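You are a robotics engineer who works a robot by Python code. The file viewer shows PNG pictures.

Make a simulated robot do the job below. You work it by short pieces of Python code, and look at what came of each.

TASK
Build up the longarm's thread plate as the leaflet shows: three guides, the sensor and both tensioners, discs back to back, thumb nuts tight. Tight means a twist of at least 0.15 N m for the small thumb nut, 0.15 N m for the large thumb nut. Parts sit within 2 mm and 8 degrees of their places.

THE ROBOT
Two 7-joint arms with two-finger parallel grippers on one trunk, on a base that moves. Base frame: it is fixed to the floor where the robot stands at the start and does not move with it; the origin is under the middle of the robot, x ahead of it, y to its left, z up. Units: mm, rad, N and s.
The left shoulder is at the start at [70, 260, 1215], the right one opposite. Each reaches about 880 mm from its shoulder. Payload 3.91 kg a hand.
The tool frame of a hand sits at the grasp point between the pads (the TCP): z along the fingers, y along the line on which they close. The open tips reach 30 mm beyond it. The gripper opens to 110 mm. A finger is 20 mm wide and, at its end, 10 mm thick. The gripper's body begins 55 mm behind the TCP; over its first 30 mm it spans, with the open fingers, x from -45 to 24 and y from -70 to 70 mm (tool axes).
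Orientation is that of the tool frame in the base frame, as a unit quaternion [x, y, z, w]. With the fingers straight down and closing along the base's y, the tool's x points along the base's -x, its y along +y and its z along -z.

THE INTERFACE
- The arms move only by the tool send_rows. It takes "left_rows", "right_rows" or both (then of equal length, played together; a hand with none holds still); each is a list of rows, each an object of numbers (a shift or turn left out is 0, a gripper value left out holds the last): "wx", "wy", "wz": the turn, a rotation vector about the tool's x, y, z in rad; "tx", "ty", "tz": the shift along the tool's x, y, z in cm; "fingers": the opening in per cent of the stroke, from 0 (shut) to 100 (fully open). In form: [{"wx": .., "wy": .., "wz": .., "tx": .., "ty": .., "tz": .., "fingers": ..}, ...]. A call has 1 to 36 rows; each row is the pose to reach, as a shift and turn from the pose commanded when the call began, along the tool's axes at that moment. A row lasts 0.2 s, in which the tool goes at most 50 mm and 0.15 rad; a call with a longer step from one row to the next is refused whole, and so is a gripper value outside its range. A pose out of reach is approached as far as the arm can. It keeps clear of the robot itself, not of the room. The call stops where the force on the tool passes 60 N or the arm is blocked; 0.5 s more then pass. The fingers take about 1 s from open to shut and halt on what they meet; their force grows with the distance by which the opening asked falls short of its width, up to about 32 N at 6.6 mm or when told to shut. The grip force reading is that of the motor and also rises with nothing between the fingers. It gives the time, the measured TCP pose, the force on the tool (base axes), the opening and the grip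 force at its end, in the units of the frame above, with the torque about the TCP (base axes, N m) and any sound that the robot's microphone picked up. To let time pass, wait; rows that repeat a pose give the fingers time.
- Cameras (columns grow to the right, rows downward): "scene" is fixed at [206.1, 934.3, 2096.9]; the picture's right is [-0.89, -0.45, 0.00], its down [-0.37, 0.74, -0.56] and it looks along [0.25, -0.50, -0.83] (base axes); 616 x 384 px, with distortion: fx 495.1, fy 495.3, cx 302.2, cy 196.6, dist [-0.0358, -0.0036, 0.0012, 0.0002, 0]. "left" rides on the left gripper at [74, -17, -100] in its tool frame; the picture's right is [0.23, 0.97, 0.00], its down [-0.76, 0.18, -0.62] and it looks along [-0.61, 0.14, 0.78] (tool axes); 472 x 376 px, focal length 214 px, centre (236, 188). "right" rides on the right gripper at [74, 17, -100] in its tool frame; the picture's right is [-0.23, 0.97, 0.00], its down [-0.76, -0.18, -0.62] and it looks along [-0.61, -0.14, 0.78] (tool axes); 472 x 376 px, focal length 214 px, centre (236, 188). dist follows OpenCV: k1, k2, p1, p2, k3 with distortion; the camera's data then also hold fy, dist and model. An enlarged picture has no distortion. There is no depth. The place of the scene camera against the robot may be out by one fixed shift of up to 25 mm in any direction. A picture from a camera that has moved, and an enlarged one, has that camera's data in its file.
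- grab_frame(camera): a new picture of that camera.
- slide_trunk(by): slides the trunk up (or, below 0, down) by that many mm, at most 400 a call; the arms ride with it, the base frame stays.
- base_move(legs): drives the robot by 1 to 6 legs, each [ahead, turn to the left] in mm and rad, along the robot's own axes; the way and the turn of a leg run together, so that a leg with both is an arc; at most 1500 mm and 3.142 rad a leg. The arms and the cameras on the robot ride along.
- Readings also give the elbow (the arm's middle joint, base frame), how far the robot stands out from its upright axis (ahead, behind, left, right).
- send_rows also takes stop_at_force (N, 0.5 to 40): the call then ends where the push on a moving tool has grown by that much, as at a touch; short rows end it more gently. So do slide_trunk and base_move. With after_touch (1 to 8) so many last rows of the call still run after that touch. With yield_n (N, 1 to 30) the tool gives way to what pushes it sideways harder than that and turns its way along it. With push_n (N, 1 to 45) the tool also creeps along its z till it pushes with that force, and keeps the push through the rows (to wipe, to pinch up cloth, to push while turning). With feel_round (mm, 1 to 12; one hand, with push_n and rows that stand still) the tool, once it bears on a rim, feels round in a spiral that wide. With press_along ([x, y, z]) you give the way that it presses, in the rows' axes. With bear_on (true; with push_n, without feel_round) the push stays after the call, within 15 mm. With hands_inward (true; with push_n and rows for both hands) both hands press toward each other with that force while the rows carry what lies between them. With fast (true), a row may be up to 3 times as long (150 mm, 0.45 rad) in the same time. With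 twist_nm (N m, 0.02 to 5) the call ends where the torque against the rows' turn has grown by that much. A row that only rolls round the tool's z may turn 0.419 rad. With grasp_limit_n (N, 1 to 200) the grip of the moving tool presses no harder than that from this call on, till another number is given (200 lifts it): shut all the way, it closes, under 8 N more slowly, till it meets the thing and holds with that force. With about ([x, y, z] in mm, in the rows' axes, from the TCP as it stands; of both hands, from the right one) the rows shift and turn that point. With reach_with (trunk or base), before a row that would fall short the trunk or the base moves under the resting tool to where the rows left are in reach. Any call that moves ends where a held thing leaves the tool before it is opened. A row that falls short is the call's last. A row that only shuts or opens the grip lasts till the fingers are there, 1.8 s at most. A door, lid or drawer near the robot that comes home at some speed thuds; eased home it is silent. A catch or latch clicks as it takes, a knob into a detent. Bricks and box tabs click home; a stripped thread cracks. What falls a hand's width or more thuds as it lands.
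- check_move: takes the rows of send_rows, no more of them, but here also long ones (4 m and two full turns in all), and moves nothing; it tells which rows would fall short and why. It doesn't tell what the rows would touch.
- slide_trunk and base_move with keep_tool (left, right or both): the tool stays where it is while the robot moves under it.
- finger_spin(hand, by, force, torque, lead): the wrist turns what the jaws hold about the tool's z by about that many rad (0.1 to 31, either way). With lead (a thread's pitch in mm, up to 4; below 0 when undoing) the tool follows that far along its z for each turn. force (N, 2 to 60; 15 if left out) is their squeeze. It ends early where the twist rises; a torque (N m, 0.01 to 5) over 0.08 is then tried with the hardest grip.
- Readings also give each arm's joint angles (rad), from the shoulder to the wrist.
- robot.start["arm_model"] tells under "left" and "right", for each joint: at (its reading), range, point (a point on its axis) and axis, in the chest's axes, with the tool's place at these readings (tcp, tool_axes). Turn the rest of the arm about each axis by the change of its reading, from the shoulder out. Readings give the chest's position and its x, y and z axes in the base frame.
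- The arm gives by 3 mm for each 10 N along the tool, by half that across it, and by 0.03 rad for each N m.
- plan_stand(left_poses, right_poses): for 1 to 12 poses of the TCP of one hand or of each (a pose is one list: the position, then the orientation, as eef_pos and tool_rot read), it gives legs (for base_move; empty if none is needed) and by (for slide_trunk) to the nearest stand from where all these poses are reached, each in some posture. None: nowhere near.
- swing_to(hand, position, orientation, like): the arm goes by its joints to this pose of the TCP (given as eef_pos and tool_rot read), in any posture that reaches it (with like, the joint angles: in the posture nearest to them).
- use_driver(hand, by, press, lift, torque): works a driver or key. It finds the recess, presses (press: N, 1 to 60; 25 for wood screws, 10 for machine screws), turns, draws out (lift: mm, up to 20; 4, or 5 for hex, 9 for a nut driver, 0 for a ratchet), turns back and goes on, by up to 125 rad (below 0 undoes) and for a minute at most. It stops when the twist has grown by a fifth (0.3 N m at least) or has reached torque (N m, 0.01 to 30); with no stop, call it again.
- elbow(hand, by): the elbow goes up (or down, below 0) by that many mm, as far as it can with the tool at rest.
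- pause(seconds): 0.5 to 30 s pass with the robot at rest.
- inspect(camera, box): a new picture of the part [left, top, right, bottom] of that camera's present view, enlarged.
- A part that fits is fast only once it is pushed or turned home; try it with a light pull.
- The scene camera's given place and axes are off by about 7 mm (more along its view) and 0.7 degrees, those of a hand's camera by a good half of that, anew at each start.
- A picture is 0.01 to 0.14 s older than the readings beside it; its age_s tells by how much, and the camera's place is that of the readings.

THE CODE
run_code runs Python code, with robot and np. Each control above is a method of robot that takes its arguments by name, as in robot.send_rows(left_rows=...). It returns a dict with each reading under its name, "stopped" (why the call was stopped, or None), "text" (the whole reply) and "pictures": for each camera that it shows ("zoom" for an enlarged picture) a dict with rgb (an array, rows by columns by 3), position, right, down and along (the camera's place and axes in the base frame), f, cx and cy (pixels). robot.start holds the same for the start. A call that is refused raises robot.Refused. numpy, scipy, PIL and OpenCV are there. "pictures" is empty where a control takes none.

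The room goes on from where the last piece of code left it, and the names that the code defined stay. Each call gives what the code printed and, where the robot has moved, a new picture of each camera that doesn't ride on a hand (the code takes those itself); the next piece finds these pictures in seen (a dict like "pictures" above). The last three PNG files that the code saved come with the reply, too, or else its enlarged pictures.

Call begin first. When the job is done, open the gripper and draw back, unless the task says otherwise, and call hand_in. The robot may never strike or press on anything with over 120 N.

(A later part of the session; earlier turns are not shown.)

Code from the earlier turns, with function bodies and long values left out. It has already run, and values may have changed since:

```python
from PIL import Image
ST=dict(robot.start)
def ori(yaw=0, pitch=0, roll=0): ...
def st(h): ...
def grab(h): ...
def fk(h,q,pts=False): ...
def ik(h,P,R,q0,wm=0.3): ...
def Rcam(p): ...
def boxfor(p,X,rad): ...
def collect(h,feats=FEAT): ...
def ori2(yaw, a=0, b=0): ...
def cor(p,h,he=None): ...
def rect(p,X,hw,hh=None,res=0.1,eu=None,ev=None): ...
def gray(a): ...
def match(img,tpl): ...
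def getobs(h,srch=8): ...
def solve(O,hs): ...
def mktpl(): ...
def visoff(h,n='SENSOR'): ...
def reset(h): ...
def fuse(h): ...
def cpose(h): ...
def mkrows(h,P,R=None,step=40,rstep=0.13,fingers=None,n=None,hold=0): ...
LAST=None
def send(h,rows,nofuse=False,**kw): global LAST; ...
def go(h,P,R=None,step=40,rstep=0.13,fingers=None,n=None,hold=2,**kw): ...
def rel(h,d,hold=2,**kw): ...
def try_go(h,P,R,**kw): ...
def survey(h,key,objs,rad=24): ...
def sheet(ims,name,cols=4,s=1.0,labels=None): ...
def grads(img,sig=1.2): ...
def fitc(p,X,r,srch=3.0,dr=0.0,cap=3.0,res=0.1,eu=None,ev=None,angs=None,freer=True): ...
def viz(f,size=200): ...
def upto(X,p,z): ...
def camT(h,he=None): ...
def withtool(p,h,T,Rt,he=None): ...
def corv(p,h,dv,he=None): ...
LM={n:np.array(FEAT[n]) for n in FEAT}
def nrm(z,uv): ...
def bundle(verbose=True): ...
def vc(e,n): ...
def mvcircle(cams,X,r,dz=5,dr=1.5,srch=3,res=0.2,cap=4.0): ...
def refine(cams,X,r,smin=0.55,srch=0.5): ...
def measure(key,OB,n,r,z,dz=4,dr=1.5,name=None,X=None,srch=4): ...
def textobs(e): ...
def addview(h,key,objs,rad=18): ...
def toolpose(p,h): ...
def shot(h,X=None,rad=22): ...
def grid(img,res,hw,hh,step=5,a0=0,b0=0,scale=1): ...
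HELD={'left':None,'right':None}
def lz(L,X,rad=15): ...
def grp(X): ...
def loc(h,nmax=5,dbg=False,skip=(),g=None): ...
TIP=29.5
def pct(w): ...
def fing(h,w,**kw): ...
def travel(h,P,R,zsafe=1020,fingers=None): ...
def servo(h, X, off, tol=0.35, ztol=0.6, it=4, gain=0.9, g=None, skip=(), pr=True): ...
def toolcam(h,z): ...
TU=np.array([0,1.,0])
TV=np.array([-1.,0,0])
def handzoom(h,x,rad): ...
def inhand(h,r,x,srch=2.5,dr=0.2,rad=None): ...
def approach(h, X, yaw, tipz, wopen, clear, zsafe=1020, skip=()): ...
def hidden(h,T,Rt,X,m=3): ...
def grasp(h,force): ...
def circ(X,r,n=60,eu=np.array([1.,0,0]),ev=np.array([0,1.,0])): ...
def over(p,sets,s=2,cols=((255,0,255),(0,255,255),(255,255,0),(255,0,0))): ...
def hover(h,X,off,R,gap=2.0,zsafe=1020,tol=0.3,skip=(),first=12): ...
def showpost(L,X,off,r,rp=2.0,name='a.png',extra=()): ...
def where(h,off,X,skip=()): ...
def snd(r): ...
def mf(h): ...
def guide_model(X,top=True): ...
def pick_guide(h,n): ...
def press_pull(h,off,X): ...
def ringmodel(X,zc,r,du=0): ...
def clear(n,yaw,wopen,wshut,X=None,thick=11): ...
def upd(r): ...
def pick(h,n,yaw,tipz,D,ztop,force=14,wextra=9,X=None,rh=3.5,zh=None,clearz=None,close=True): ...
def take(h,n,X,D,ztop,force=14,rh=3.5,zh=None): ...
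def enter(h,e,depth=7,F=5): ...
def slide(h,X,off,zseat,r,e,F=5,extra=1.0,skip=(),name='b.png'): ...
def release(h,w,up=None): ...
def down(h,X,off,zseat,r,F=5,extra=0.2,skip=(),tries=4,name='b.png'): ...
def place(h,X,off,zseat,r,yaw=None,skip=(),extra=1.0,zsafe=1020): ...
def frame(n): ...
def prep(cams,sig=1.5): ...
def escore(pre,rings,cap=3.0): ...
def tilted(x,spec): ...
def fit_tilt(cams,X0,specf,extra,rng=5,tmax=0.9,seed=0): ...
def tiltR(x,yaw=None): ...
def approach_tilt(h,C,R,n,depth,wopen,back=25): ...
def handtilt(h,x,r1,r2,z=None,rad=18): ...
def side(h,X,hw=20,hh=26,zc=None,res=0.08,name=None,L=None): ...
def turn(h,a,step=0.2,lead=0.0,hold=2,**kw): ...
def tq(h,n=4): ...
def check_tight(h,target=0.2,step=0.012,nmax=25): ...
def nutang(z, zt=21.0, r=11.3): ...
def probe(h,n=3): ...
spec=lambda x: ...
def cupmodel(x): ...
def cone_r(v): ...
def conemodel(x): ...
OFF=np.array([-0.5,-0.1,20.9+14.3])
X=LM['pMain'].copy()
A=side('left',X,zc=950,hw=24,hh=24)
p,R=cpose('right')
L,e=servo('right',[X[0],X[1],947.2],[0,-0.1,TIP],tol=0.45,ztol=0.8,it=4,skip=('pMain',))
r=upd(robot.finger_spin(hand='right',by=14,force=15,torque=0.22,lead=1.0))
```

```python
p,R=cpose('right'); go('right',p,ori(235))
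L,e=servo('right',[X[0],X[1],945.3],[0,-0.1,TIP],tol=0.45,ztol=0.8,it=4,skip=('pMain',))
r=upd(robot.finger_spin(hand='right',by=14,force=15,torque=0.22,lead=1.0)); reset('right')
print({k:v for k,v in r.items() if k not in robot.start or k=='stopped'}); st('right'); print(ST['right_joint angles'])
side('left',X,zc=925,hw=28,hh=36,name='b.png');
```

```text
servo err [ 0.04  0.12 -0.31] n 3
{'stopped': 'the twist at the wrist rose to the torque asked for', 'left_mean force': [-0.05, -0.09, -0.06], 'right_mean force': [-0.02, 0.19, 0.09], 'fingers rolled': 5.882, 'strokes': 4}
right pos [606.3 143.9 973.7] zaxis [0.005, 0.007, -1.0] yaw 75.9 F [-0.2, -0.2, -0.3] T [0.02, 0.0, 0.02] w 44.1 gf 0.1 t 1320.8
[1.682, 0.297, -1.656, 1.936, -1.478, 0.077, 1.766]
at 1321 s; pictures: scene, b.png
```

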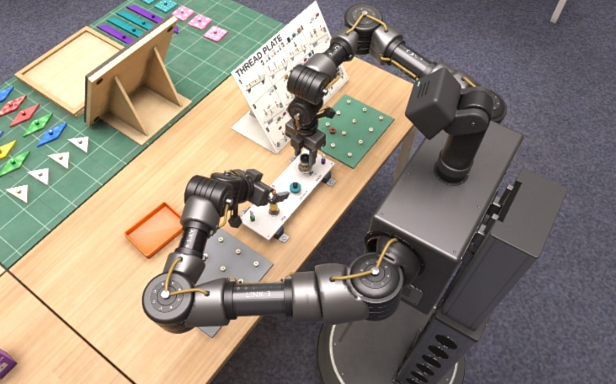

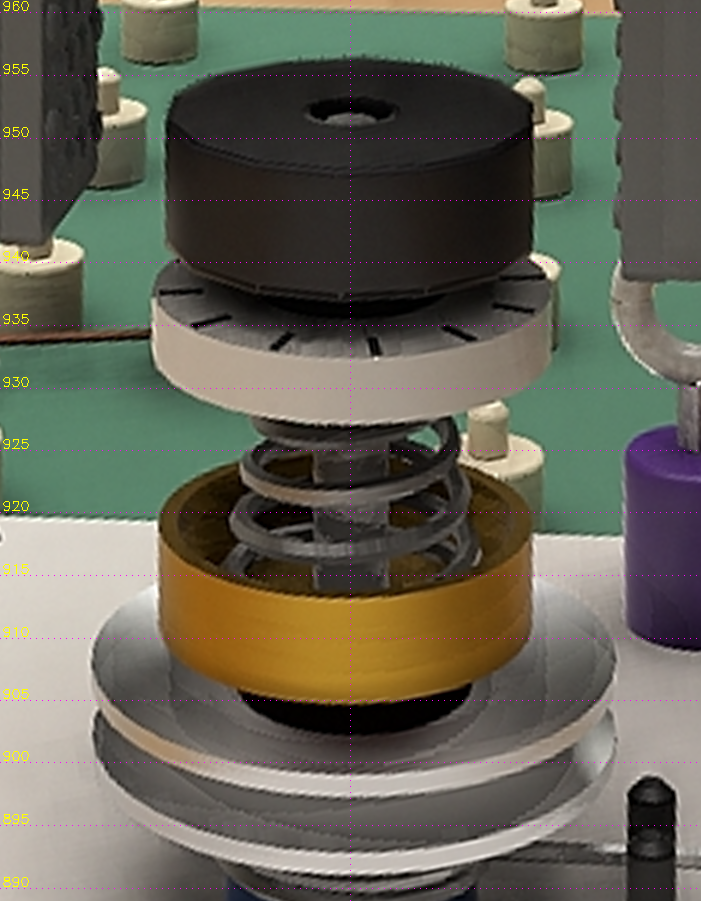

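```python
p,R=cpose('right'); go('right',p,ori(76+25.7*4))
L,e=servo('right',[X[0],X[1],943.6],[0,-0.1,TIP],tol=0.4,ztol=0.8,it=4,skip=('pMain',))
grasp('right',200); print(tq('right')); z0=handzoom('right',[0,0,21],20)
for k in range(45):
    send('right',[dict(wz=0.02)],nofuse=True); m=ST['right_wrist_torque'][2]; t=tq('right',2); print(k,'moving %.2f rest %.3f'%(m,t),ST['right_wrist_force'])
    if t>=0.24 or m>=0.40: break
z1=handzoom('right',[0,0,21],20); st('right')
def nutang2(z): return grid(rect(z,[0,0,21],19,19,0.07,TU,TV),.07,19,19)
sheet([nutang2(z0),nutang2(z1)],'a.png',2,1.2)
```

```text
servo err [ 0.2   0.49 -0.62] n 3
  servo err [ 0.37 -0.45  0.44] n 3
  servo err [ 0.35 -0.41 -0.35] n 3
  servo err [-0.43  0.48 -0.19] n 3
  servo err [-0.37  0.46 -0.18] n 3
right pos [606.  143.1 973.3] zaxis [-0.006, 0.0, -1.0] yaw 179.2 F [0.0, 1.7, 0.6] T [0.11, 0.01, 0.05] w 28.0 gf 32.2 t 1328.3
0.0625
0 moving 0.06 rest 0.040 [1.4, 1.0, 3.5]
1 moving 0.08 rest -0.010 [2.3, 1.5, 3.1]
2 moving 0.09 rest 0.015 [0.6, 0.0, 2.6]
3 moving 0.09 rest 0.020 [1.3, 3.0, 3.4]
4 moving 0.09 rest 0.015 [1.3, -0.4, 3.6]
5 moving 0.05 rest -0.015 [-0.3, -0.4, 0.2]
6 moving -0.01 rest -0.025 [-0.4, 2.1, -0.4]
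7 moving 0.01 rest -0.035 [0.5, -0.4, -0.2]
8 moving 0.11 rest -0.005 [2.4, 0.9, 0.2]
9 moving 0.14 rest 0.040 [2.8, 0.0, 1.3]
10 moving 0.14 rest 0.105 [2.8, 1.6, 1.1]
11 moving 0.13 rest 0.060 [2.9, 0.4, 0.5]
12 moving 0.09 rest 0.040 [1.4, 1.6, 0.7]
13 moving 0.11 rest 0.050 [2.3, -0.1, 1.0]
14 moving 0.14 rest 0.060 [1.8, -2.8, 1.5]
15 moving 0.14 rest 0.060 [1.0, -2.2, 0.7]
16 moving 0.19 rest 0.055 [1.2, -2.8, 0.7]
17 moving 0.15 rest 0.070 [-0.7, 0.1, -0.1]
18 moving 0.10 rest 0.050 [0.1, -0.8, 2.9]
19 moving 0.11 rest 0.070 [0.8, -0.9, 2.0]
20 moving 0.17 rest 0.085 [0.2, 0.1, 0.9]
21 moving 0.17 rest 0.050 [0.0, 0.3, 0.0]
22 moving 0.20 rest 0.045 [1.9, 0.8, 0.6]
23 moving 0.17 rest 0.060 [-0.5, -0.6, 0.6]
24 moving 0.15 rest 0.060 [0.6, 0.3, 0.0]
25 moving 0.16 rest 0.065 [-0.6, -0.7, -0.1]
26 moving 0.13 rest 0.065 [1.5, 1.2, 1.3]
27 moving 0.14 rest 0.055 [1.1, 1.0, -0.1]
28 moving 0.14 rest 0.095 [-1.2, 0.5, 0.3]
29 moving 0.16 rest 0.070 [-1.1, -0.8, -0.3]
30 moving 0.18 rest 0.060 [0.4, 0.0, 0.1]
31 moving 0.17 rest 0.065 [0.0, 0.2, 1.6]
32 moving 0.19 rest 0.030 [0.7, -0.6, 0.1]
33 moving 0.18 rest 0.085 [-0.1, -0.5, 0.9]
34 moving 0.23 rest 0.085 [-1.5, 2.2, 0.8]
35 moving 0.20 rest 0.035 [-1.5, 0.2, -0.2]
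36 moving 0.19 rest 0.060 [0.4, 0.8, -0.3]
37 moving 0.19 rest 0.100 [-0.7, 0.1, -0.1]
38 moving 0.18 rest 0.095 [-0.6, -1.4, 3.7]
39 moving 0.18 rest 0.080 [-1.9, 2.2, 0.4]
40 moving 0.14 rest 0.050 [-0.5, -0.3, 1.3]
41 moving 0.14 rest 0.085 [-1.0, 2.4, 0.6]
42 moving 0.08 rest 0.045 [2.3, 1.0, 0.4]
43 moving 0.19 rest 0.105 [2.3, 2.0, 0.5]
44 moving 0.15 rest 0.095 [1.6, 3.5, 2.7]
right pos [606.  142.7 973.7] zaxis [-0.002, 0.001, -1.0] yaw 127.3 F [1.6, 3.5, 2.7] T [-0.02, 0.01, 0.09] w 26.7 gf 32.0 t 1396.0
at 1396 s; pictures: scene, a.png
```

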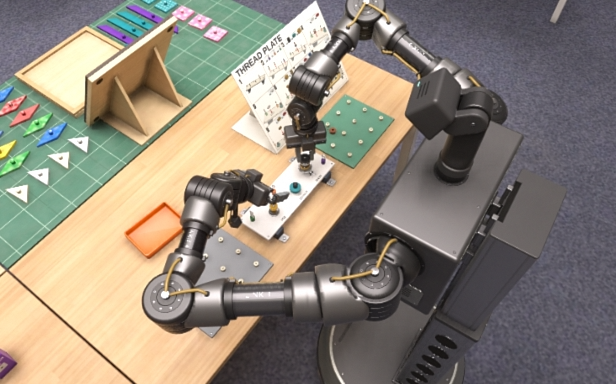

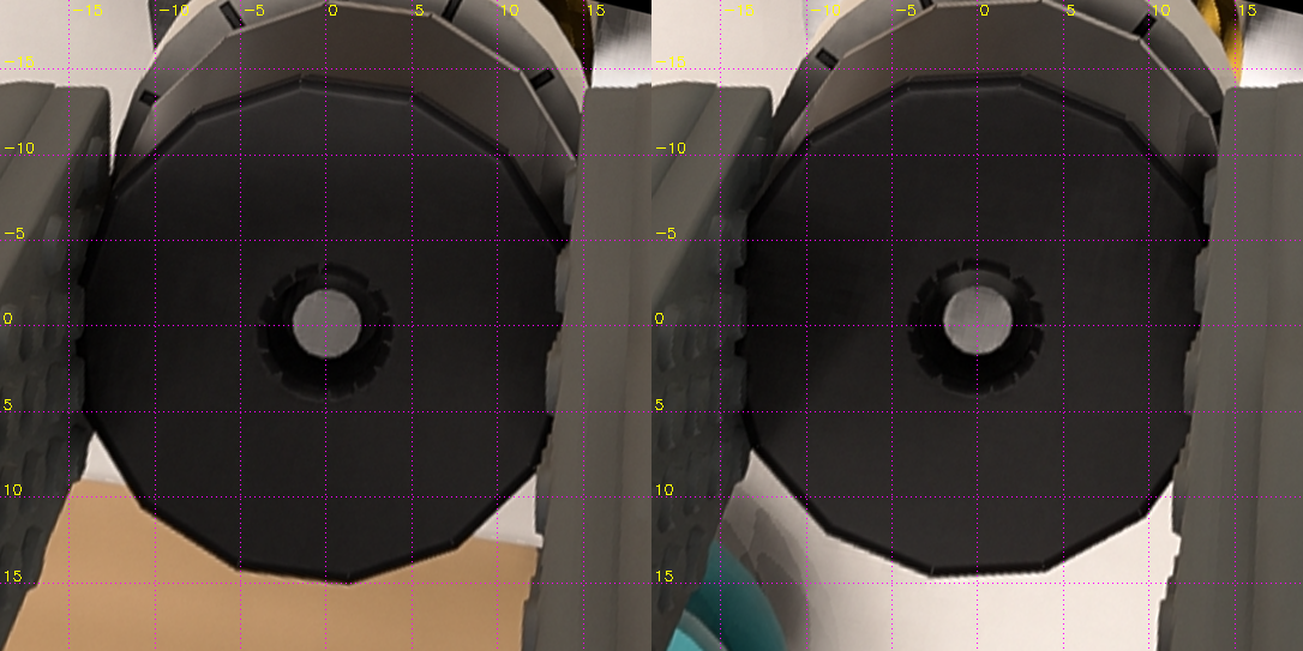

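```python
st('right')
print({k:v for k,v in ST.items() if k.startswith('right')})
```

```text
right pos [606.  142.7 973.7] zaxis [-0.002, 0.001, -1.0] yaw 127.3 F [1.6, 3.5, 2.7] T [-0.02, 0.01, 0.09] w 26.7 gf 32.0 t 1396.0
{'right_eef_pos': [606.0, 142.7, 973.7], 'right_tool_rot': [0.896, -0.444, -0.001, 0.0], 'right_wrist_force': [1.6, 3.5, 2.7], 'right_wrist_torque': [-0.02, 0.01, 0.09], 'right_grip_width': 26.7, 'right_finger_force': 32.0, 'right_joint angles': [1.855, 0.262, -1.916, 1.957, -1.216, 0.159, 0.904], 'right_elbow': [549.4, -77.8, 1314.4], "right joints allow a turn about the tool's z of": [2.094, -4.014], 'right hand out of reach, approached as far as the arm can': 'row 5 (row 5: joint 3, 7 at its end (1 is at the shoulder); short by 35.0 mm and 0.07 rad)', 'right_mean force': [1.21, 2.64, 2.81]}
at 1396 s; pictures: none, as the robot has not moved
```

```python
tot=0
for i in range(45):
    r=send('right',[dict(wz=0.02)],nofuse=True); tot+=0.02
    m=ST['right_wrist_torque'][2]; t=tq('right',2)
    print('%.2f moving %.2f rest %.3f F'%(tot,m,t),ST['right_wrist_force'],'w',ST['right_grip_width'],ST["right joints allow a turn about the tool's z of"])
    if t>=0.24 or m>=0.40 or r['stopped']: break
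st('right')
```

```text
0.02 moving 0.19 rest 0.110 F [2.8, 1.3, 2.8] w 26.7 [2.094, -4.014]
0.04 moving 0.24 rest 0.070 F [1.8, 0.5, 3.7] w 26.7 [2.094, -4.014]
0.06 moving 0.18 rest 0.085 F [2.6, 0.6, 3.1] w 26.7 [1.92, -4.014]
0.08 moving 0.24 rest 0.095 F [2.7, 1.7, 0.5] w 26.7 [1.92, -4.014]
0.10 moving 0.16 rest 0.085 F [2.2, 1.5, 0.4] w 26.7 [1.92, -4.014]
0.12 moving 0.18 rest 0.115 F [2.1, 1.9, 1.3] w 26.7 [1.92, -4.189]
0.14 moving 0.17 rest 0.110 F [1.7, 1.1, 1.4] w 26.7 [1.92, -4.189]
0.16 moving 0.25 rest 0.090 F [2.6, 1.2, 0.8] w 26.7 [1.92, -4.189]
0.18 moving 0.14 rest 0.110 F [1.4, 1.4, 1.7] w 26.7 [1.92, -4.189]
0.20 moving 0.21 rest 0.080 F [-1.1, 0.0, 0.1] w 26.7 [1.92, -4.189]
0.22 moving 0.16 rest 0.075 F [-0.3, -0.1, -0.1] w 26.7 [1.92, -4.189]
0.24 moving 0.17 rest 0.085 F [-1.4, -1.0, 0.4] w 26.7 [1.745, -4.189]
0.26 moving 0.21 rest 0.080 F [-1.1, -0.6, 0.0] w 26.7 [1.745, -4.189]
0.28 moving 0.18 rest 0.085 F [-0.4, -1.0, 1.9] w 26.7 [1.745, -4.189]
0.30 moving 0.20 rest 0.105 F [-0.3, -0.4, 0.9] w 26.7 [1.745, -4.363]
0.32 moving 0.21 rest 0.095 F [-0.7, -0.1, 0.5] w 26.7 [1.745, -4.363]
0.34 moving 0.44 rest 0.460 F [0.1, -0.8, 0.0] w 26.7 [1.745, -4.363]
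right pos [605.9 142.7 973.7] zaxis [-0.0, 0.003, -1.0] yaw 108.4 F [0.1, -0.8, 0.0] T [-0.04, 0.0, 0.44] w 26.7 gf 32.2 t 1420.7
at 1421 s; pictures: scene
```

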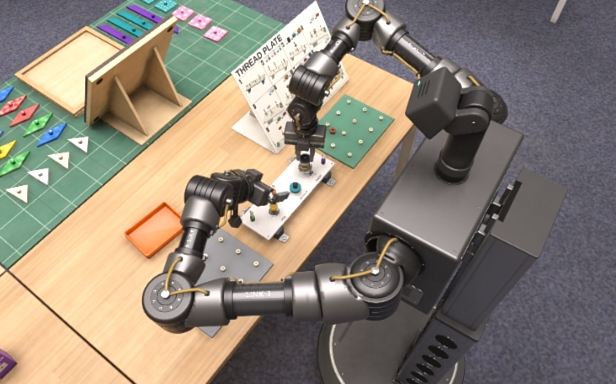

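```python
print(LAST['text'][-600:])
send('right',[dict(wz=-0.006)],nofuse=True); print(tq('right',2))
release('right',42,1030); reset('right'); st('right')
X=LM['pMain']
im=side('left',X,zc=925,hw=28,hh=36,name='b.png')
```

```text
right_tool_rot: [0.812, -0.583, -0.001, -0.001]
right_wrist_force: [-0.7, -0.1, 0.3]
right_wrist_torque: [-0.04, 0.02, 0.44]
right_grip_width: 26.7
right_finger_force: 32.5
right_joint angles: [1.843, 0.264, -1.902, 1.957, -1.232, 0.148, 1.229]
right_elbow: [549.8, -75.4, 1311.3]
right joints allow a turn about the tool's z of: [1.745, -4.363]
trunk travel left (down, up): [-729.0, 211.0]
robot x, y, heading: [160.4, 302.2, -0.118]
stands out: [541.0, 284.0, 556.0, 397.0]
chest position: [159.6, 303.6, 1220.6]
chest axes: [[0.9932, -0.1167, -0.0001], [0.1167, 0.9932, 0.0], [0.0001, 0.0, 1.0]]
0.28
right pos [ 606.9  142.8 1030.5] zaxis [-0.001, 0.006, -1.0] yaw 108.0 F [0.1, 0.0, 0.3] T [0.02, -0.01, 0.03] w 42.0 gf 0.1 t 1424.3
at 1424 s; pictures: scene, b.png
```

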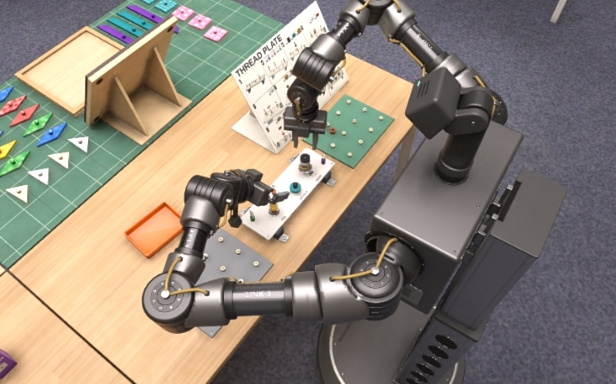

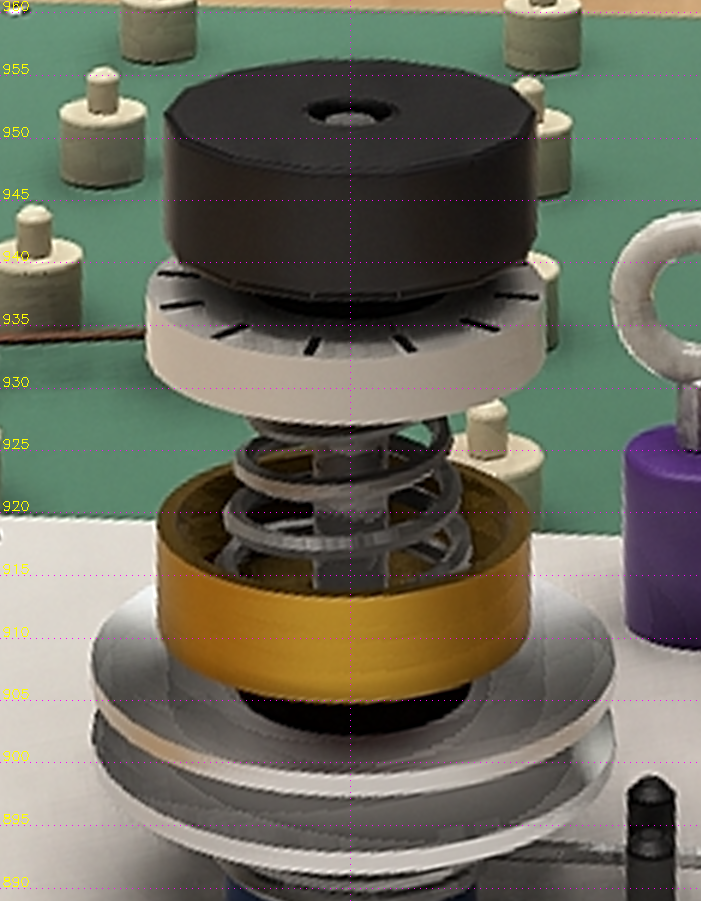

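```python
for h in ('left','right'):
    p=robot.grab_frame(camera=h)['pictures'][h]
    Image.fromarray(p['rgb']).resize((944,752),Image.LANCZOS).save(h+'_f.png')
im=side('left',X,zc=900,hw=48,hh=26,res=0.1,name='c.png')
```

```text
at 1424 s; pictures: left_f.png, right_f.png, c.png
```

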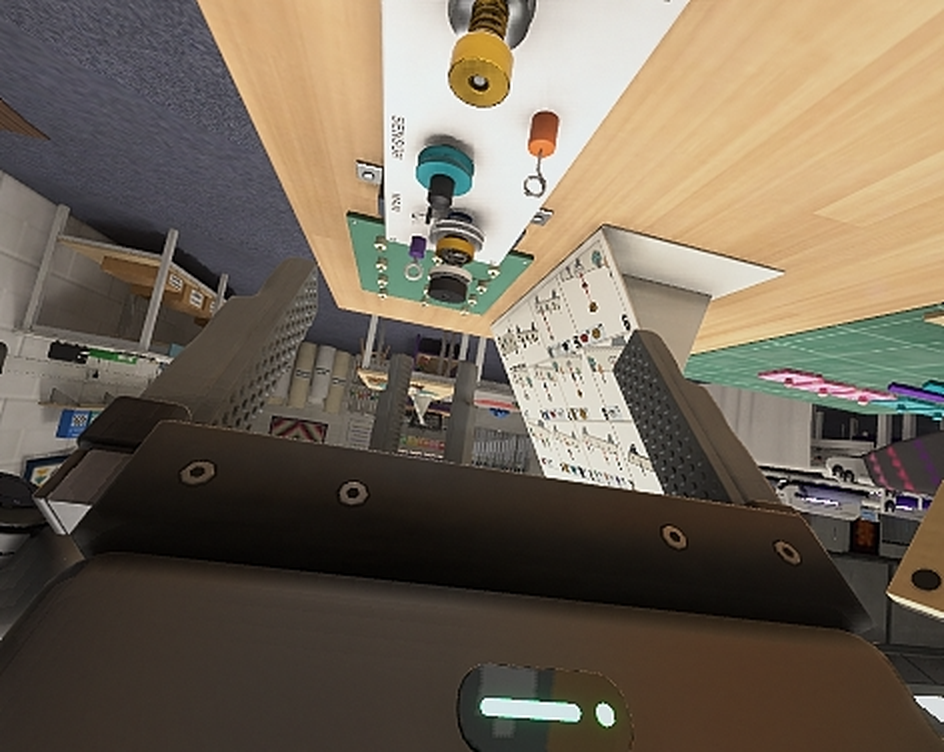

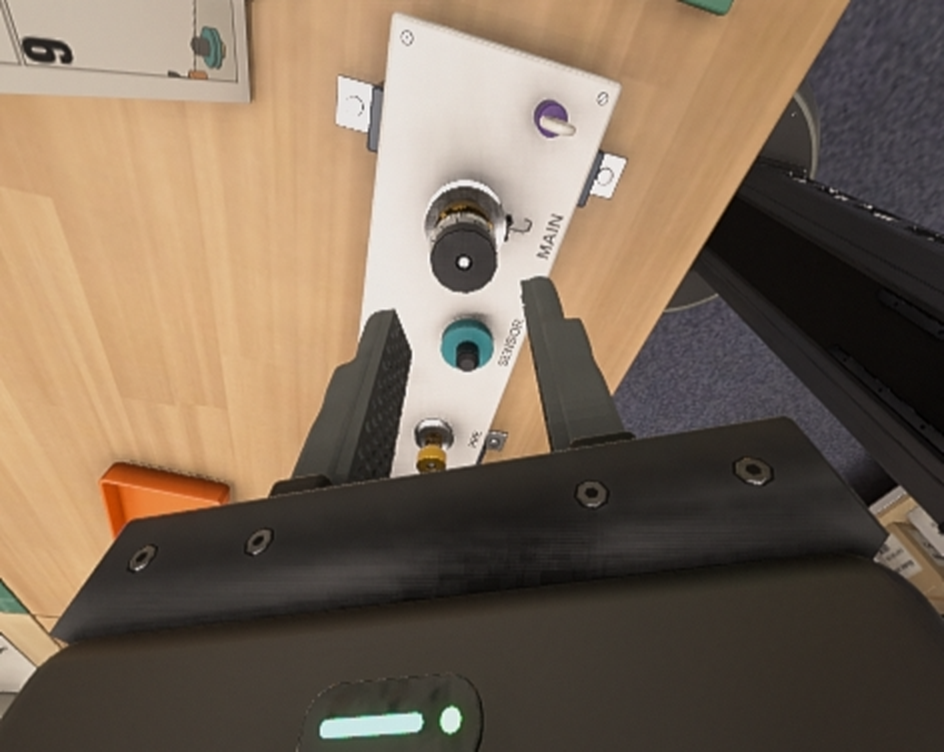

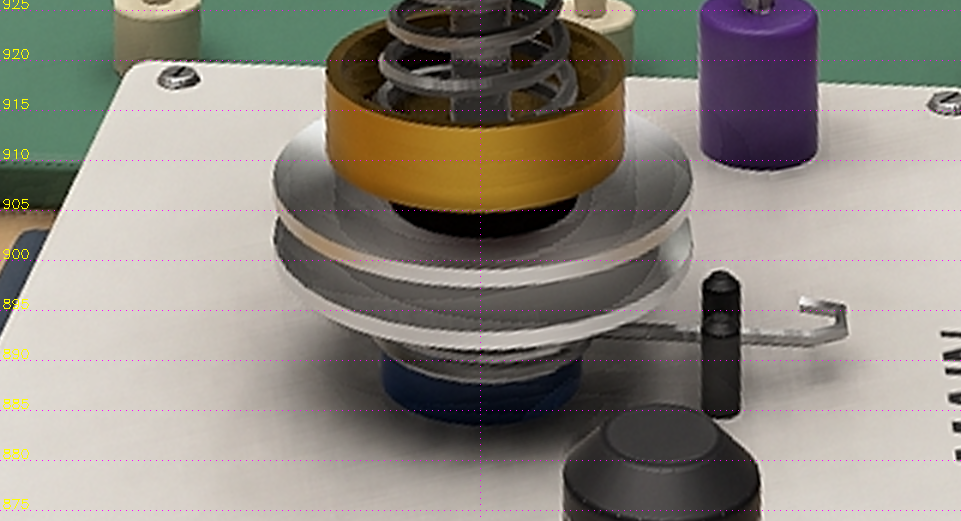

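```python
z=robot.inspect(camera='right',box=[205,80,285,144])['pictures']['zoom']; Image.fromarray(z['rgb']).save('a.png')
z=robot.inspect(camera='left',box=[180,0,305,100])['pictures']['zoom']; Image.fromarray(z['rgb'][::-1,::-1]).save('b.png')
```

```text
at 1424 s; pictures: a.png, b.png
```

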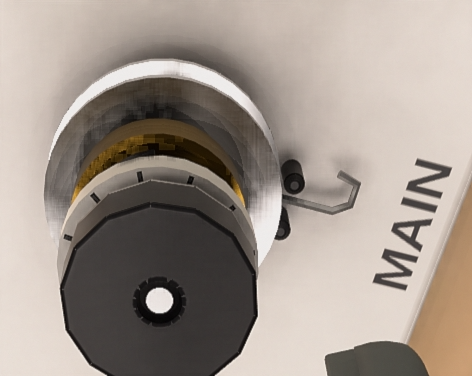

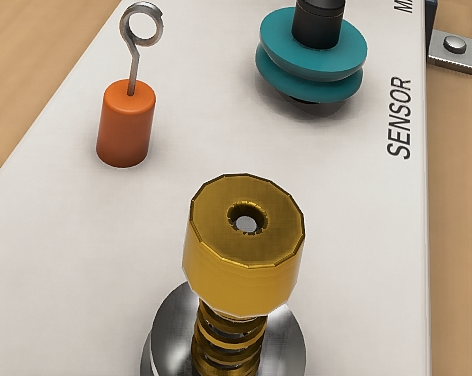

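```python
st('left'); st('right')
print(ST['left_joint angles'], ST['right_joint angles'])
```

```text
left pos [ 636.7  332.2 1030. ] zaxis [-0.096, -0.7, -0.708] yaw -97.8 F [0.4, 0.9, 0.3] T [0.01, 0.0, 0.02] w 109.9 gf 0.0 t 1424.3
right pos [ 606.9  142.8 1030.5] zaxis [-0.001, 0.006, -1.0] yaw 108.0 F [0.1, 0.0, 0.3] T [0.02, -0.01, 0.03] w 42.0 gf 0.1 t 1424.3
[1.475, 0.719, -1.421, 2.051, -0.916, 0.168, 1.367] [1.997, 0.269, -1.909, 1.977, -1.206, 0.293, 1.262]
at 1424 s; pictures: none, as the robot has not moved
```

```python
reset('right'); reset('left')
p,R=cpose('right'); go('right',[p[0],p[1],1085],R,step=25,hold=1)
try:
    travel('right',[540,-20,1100],ori(150),zsafe=1085,fingers=110)
except Exception as e: print('R',e)
st('right')
p,R=cpose('left'); go('left',[p[0],p[1]+30,1090],R,step=25,hold=1)
try:
    travel('left',[650,560,1100],ori(200),zsafe=1085)
except Exception as e: print('L',e)
st('left')
```

```text
R 110.0 is not a number from 0 to 100
right pos [ 607.9  144.7 1083.1] zaxis [-0.001, 0.006, -1.0] yaw 108.0 F [0.0, 0.5, -0.3] T [0.02, 0.0, 0.04] w 42.0 gf 0.0 t 1425.4
left pos [ 648.6  559.6 1100.2] zaxis [-0.002, -0.002, -1.0] yaw -160.1 F [-0.5, -0.1, 0.1] T [0.0, 0.0, 0.02] w 109.9 gf 0.0 t 1429.2
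at 1429 s; pictures: scene
```

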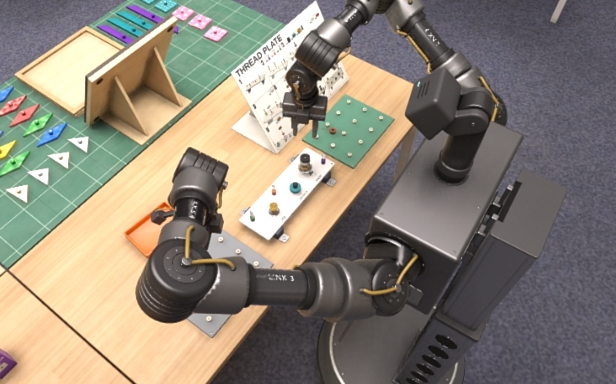

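```python
reset('right')
travel('right',[540,-20,1100],ori(150),zsafe=1080,fingers=100); st('right')
upd(robot.pause(seconds=2))
z=robot.inspect(camera='scene',box=[225,135,355,250])['pictures']['zoom']; Image.fromarray(z['rgb']).resize((z['rgb'].shape[1]*3//2,z['rgb'].shape[0]*3//2),Image.LANCZOS).save('a.png')
z=robot.inspect(camera='scene',box=[110,60,420,340])['pictures']['zoom']; Image.fromarray(z['rgb']).save('b.png')
p=robot.start['pictures']['scene']['rgb']; Image.fromarray(p).save('c.png')
```

```text
right pos [ 537.   -18.9 1101.9] zaxis [0.002, -0.009, -1.0] yaw 150.1 F [0.1, -0.3, -0.3] T [0.02, 0.03, 0.01] w 109.8 gf 0.1 t 1431.3
at 1433 s; pictures: scene, a.png, b.png, c.png
```

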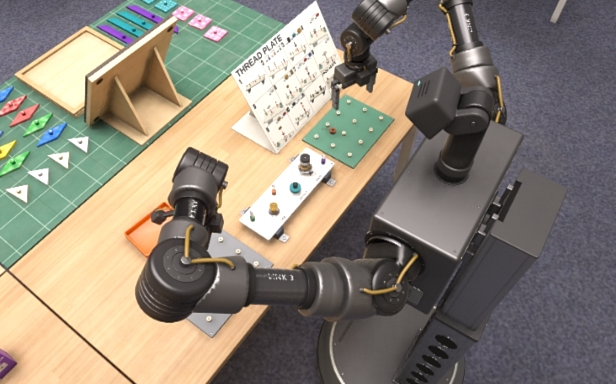

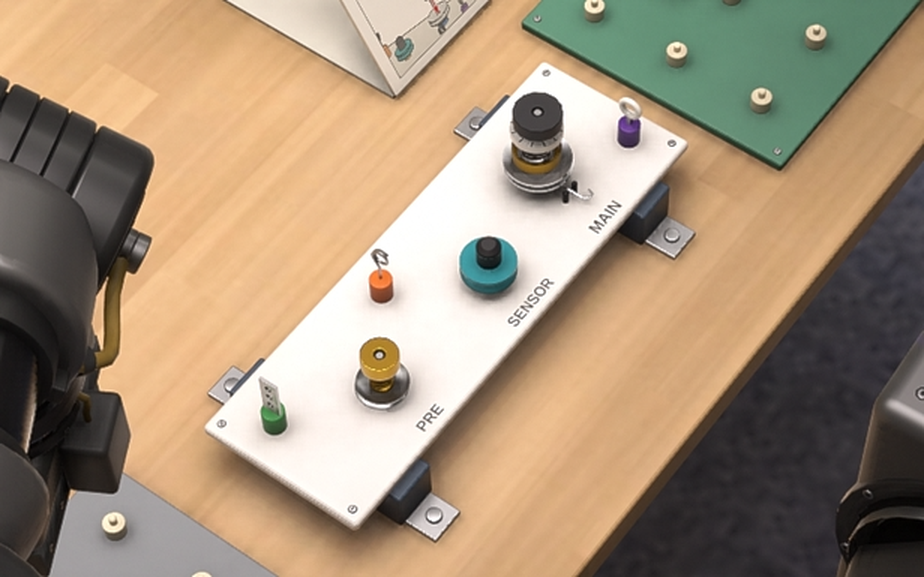

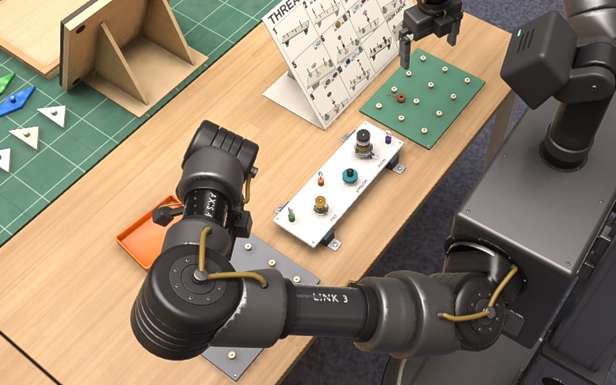

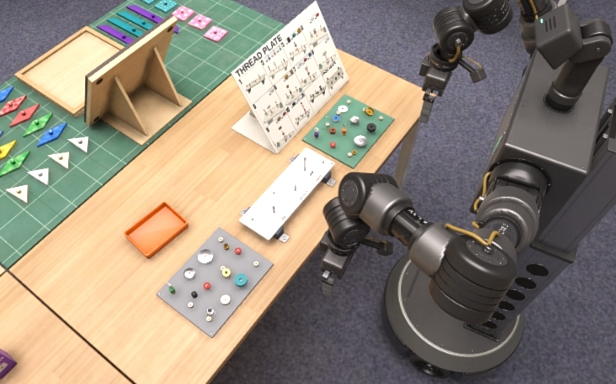

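```python
for h in ('left','right'):
    p=robot.grab_frame(camera=h)['pictures'][h]
    Image.fromarray(p['rgb']).resize((944,752),Image.LANCZOS).save(h+'_f.png')
```

```text
at 1433 s; pictures: left_f.png, right_f.png
```

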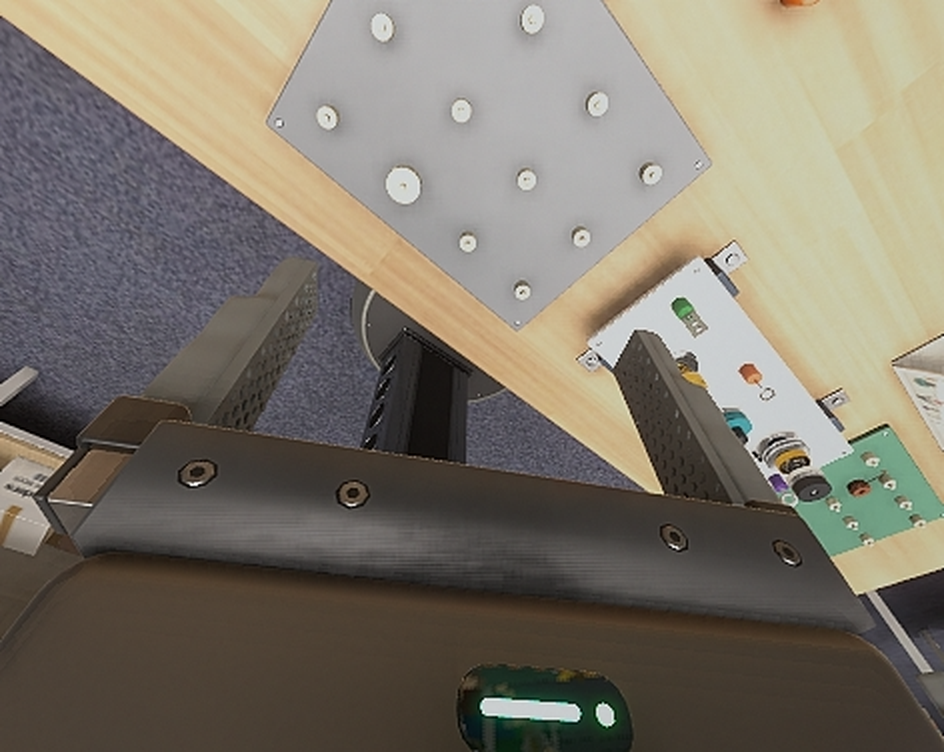

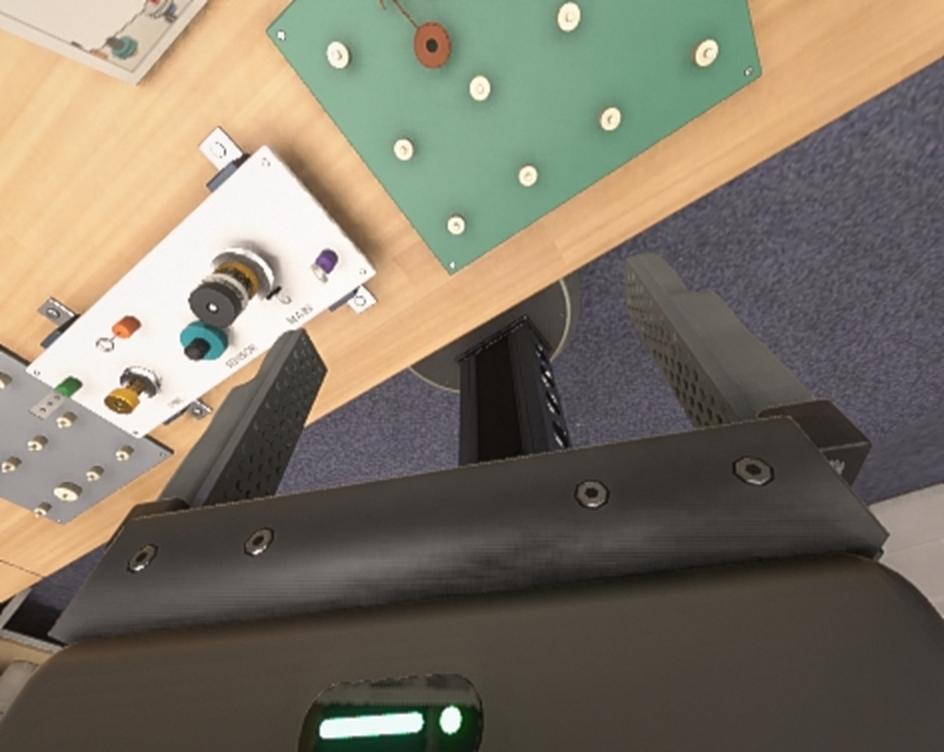

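```python
z=robot.inspect(camera='left',box=[165,40,285,135])['pictures']['zoom']; Image.fromarray(z['rgb']).save('a.png')
z=robot.inspect(camera='right',box=[5,212,75,268])['pictures']['zoom']; Image.fromarray(z['rgb']).save('b.png')
p=robot.start['pictures']['scene']['rgb']; Image.fromarray(p[222:338,152:278]).resize((1008,928),Image.BICUBIC).save('c.png')
print(list(LM.keys())); print({k:np.round(v,1).tolist() for k,v in LM.items()})
```

```text
['MAIN', 'SENSOR', 'PRE', 'pegA', 'pegB', 'pegC', 'pegD', 'pegE', 'pegF', 'pegG', 'pegH', 'pegI', 'pegJ', 'pMain', 'pPre', 'pSens', 'pGreen', 'pOrange', 'pPurple', 'felt1', 'felt2', 'teal', 'cap', 'felt3', 'dial', 'blue', 'spacer', 's1', 's2', 's4', 's3']
{'MAIN': [557.3, 152.6, 888.7], 'SENSOR': [569.8, 227.1, 888.7], 'PRE': [585.7, 322.5, 888.7], 'pegA': [718.4, 452.0, 868.4], 'pegB': [592.4, 473.1, 868.5], 'pegC': [665.9, 525.5, 868.3], 'pegD': [687.0, 651.6, 868.3], 'pegE': [623.9, 662.1, 868.2], 'pegF': [631.5, -72.4, 868.4], 'pegG': [621.0, -135.2, 868.3], 'pegH': [610.5, -198.2, 868.2], 'pegI': [547.6, -187.6, 868.3], 'pegJ': [516.2, 11.6, 868.3], 'pMain': [606.4, 144.0, 951.3], 'pPre': [619.1, 316.9, 922.4], 'pSens': [599.3, 222.2, 916.4], 'pGreen': [661.7, 365.2, 898.3], 'pOrange': [650.2, 260.1, 897.9], 'pPurple': [569.7, 93.6, 898.4], 'felt1': [655.3, 462.5, 871.9], 'felt2': [676.4, 588.5, 871.8], 'teal': [602.8, 536.0, 878.4], 'cap': [694.1, 623.2, 874.2], 'felt3': [579.1, 1.1, 871.8], 'dial': [615.8, -161.7, 863.4], 'blue': [617.0, -107.9, 870.3], 'spacer': [506.8, -4.4, 866.3], 's1': [596.5, 393.5, 888.3], 's2': [545.0, 84.7, 888.7], 's4': [689.0, 378.1, 888.2], 's3': [637.5, 69.3, 888.5]}
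at 1433 s; pictures: a.png, b.png, c.png
```

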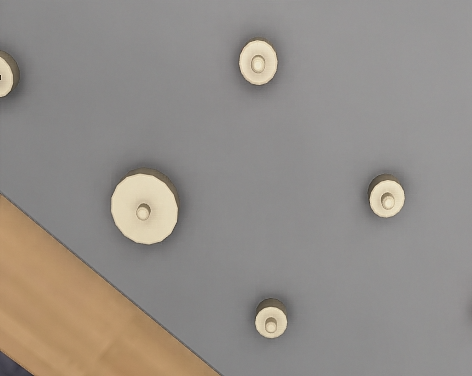

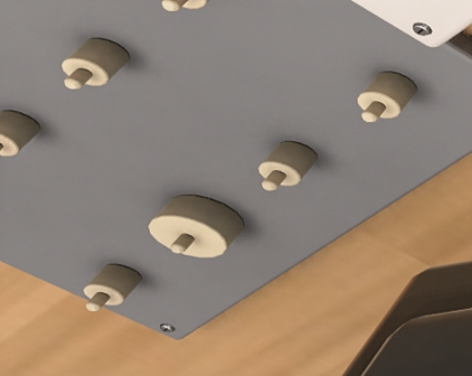

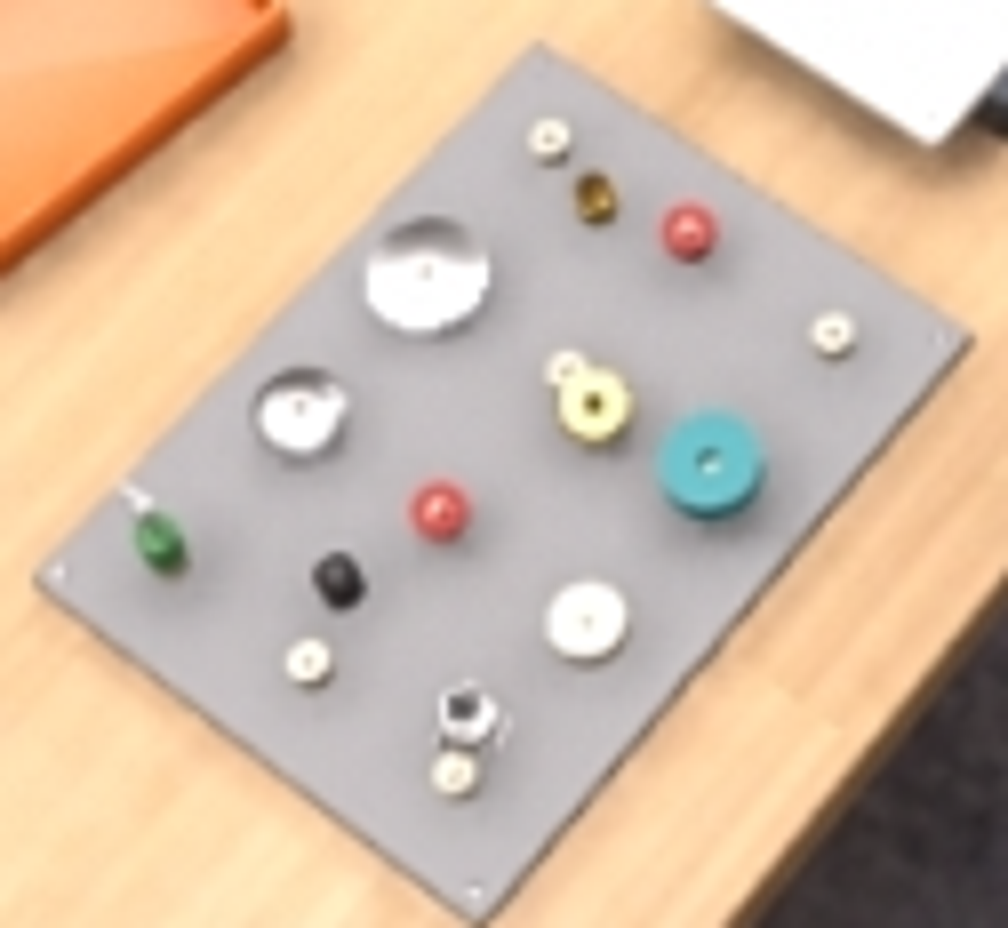

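Request:
hand_in()

```text
Handed in.
```

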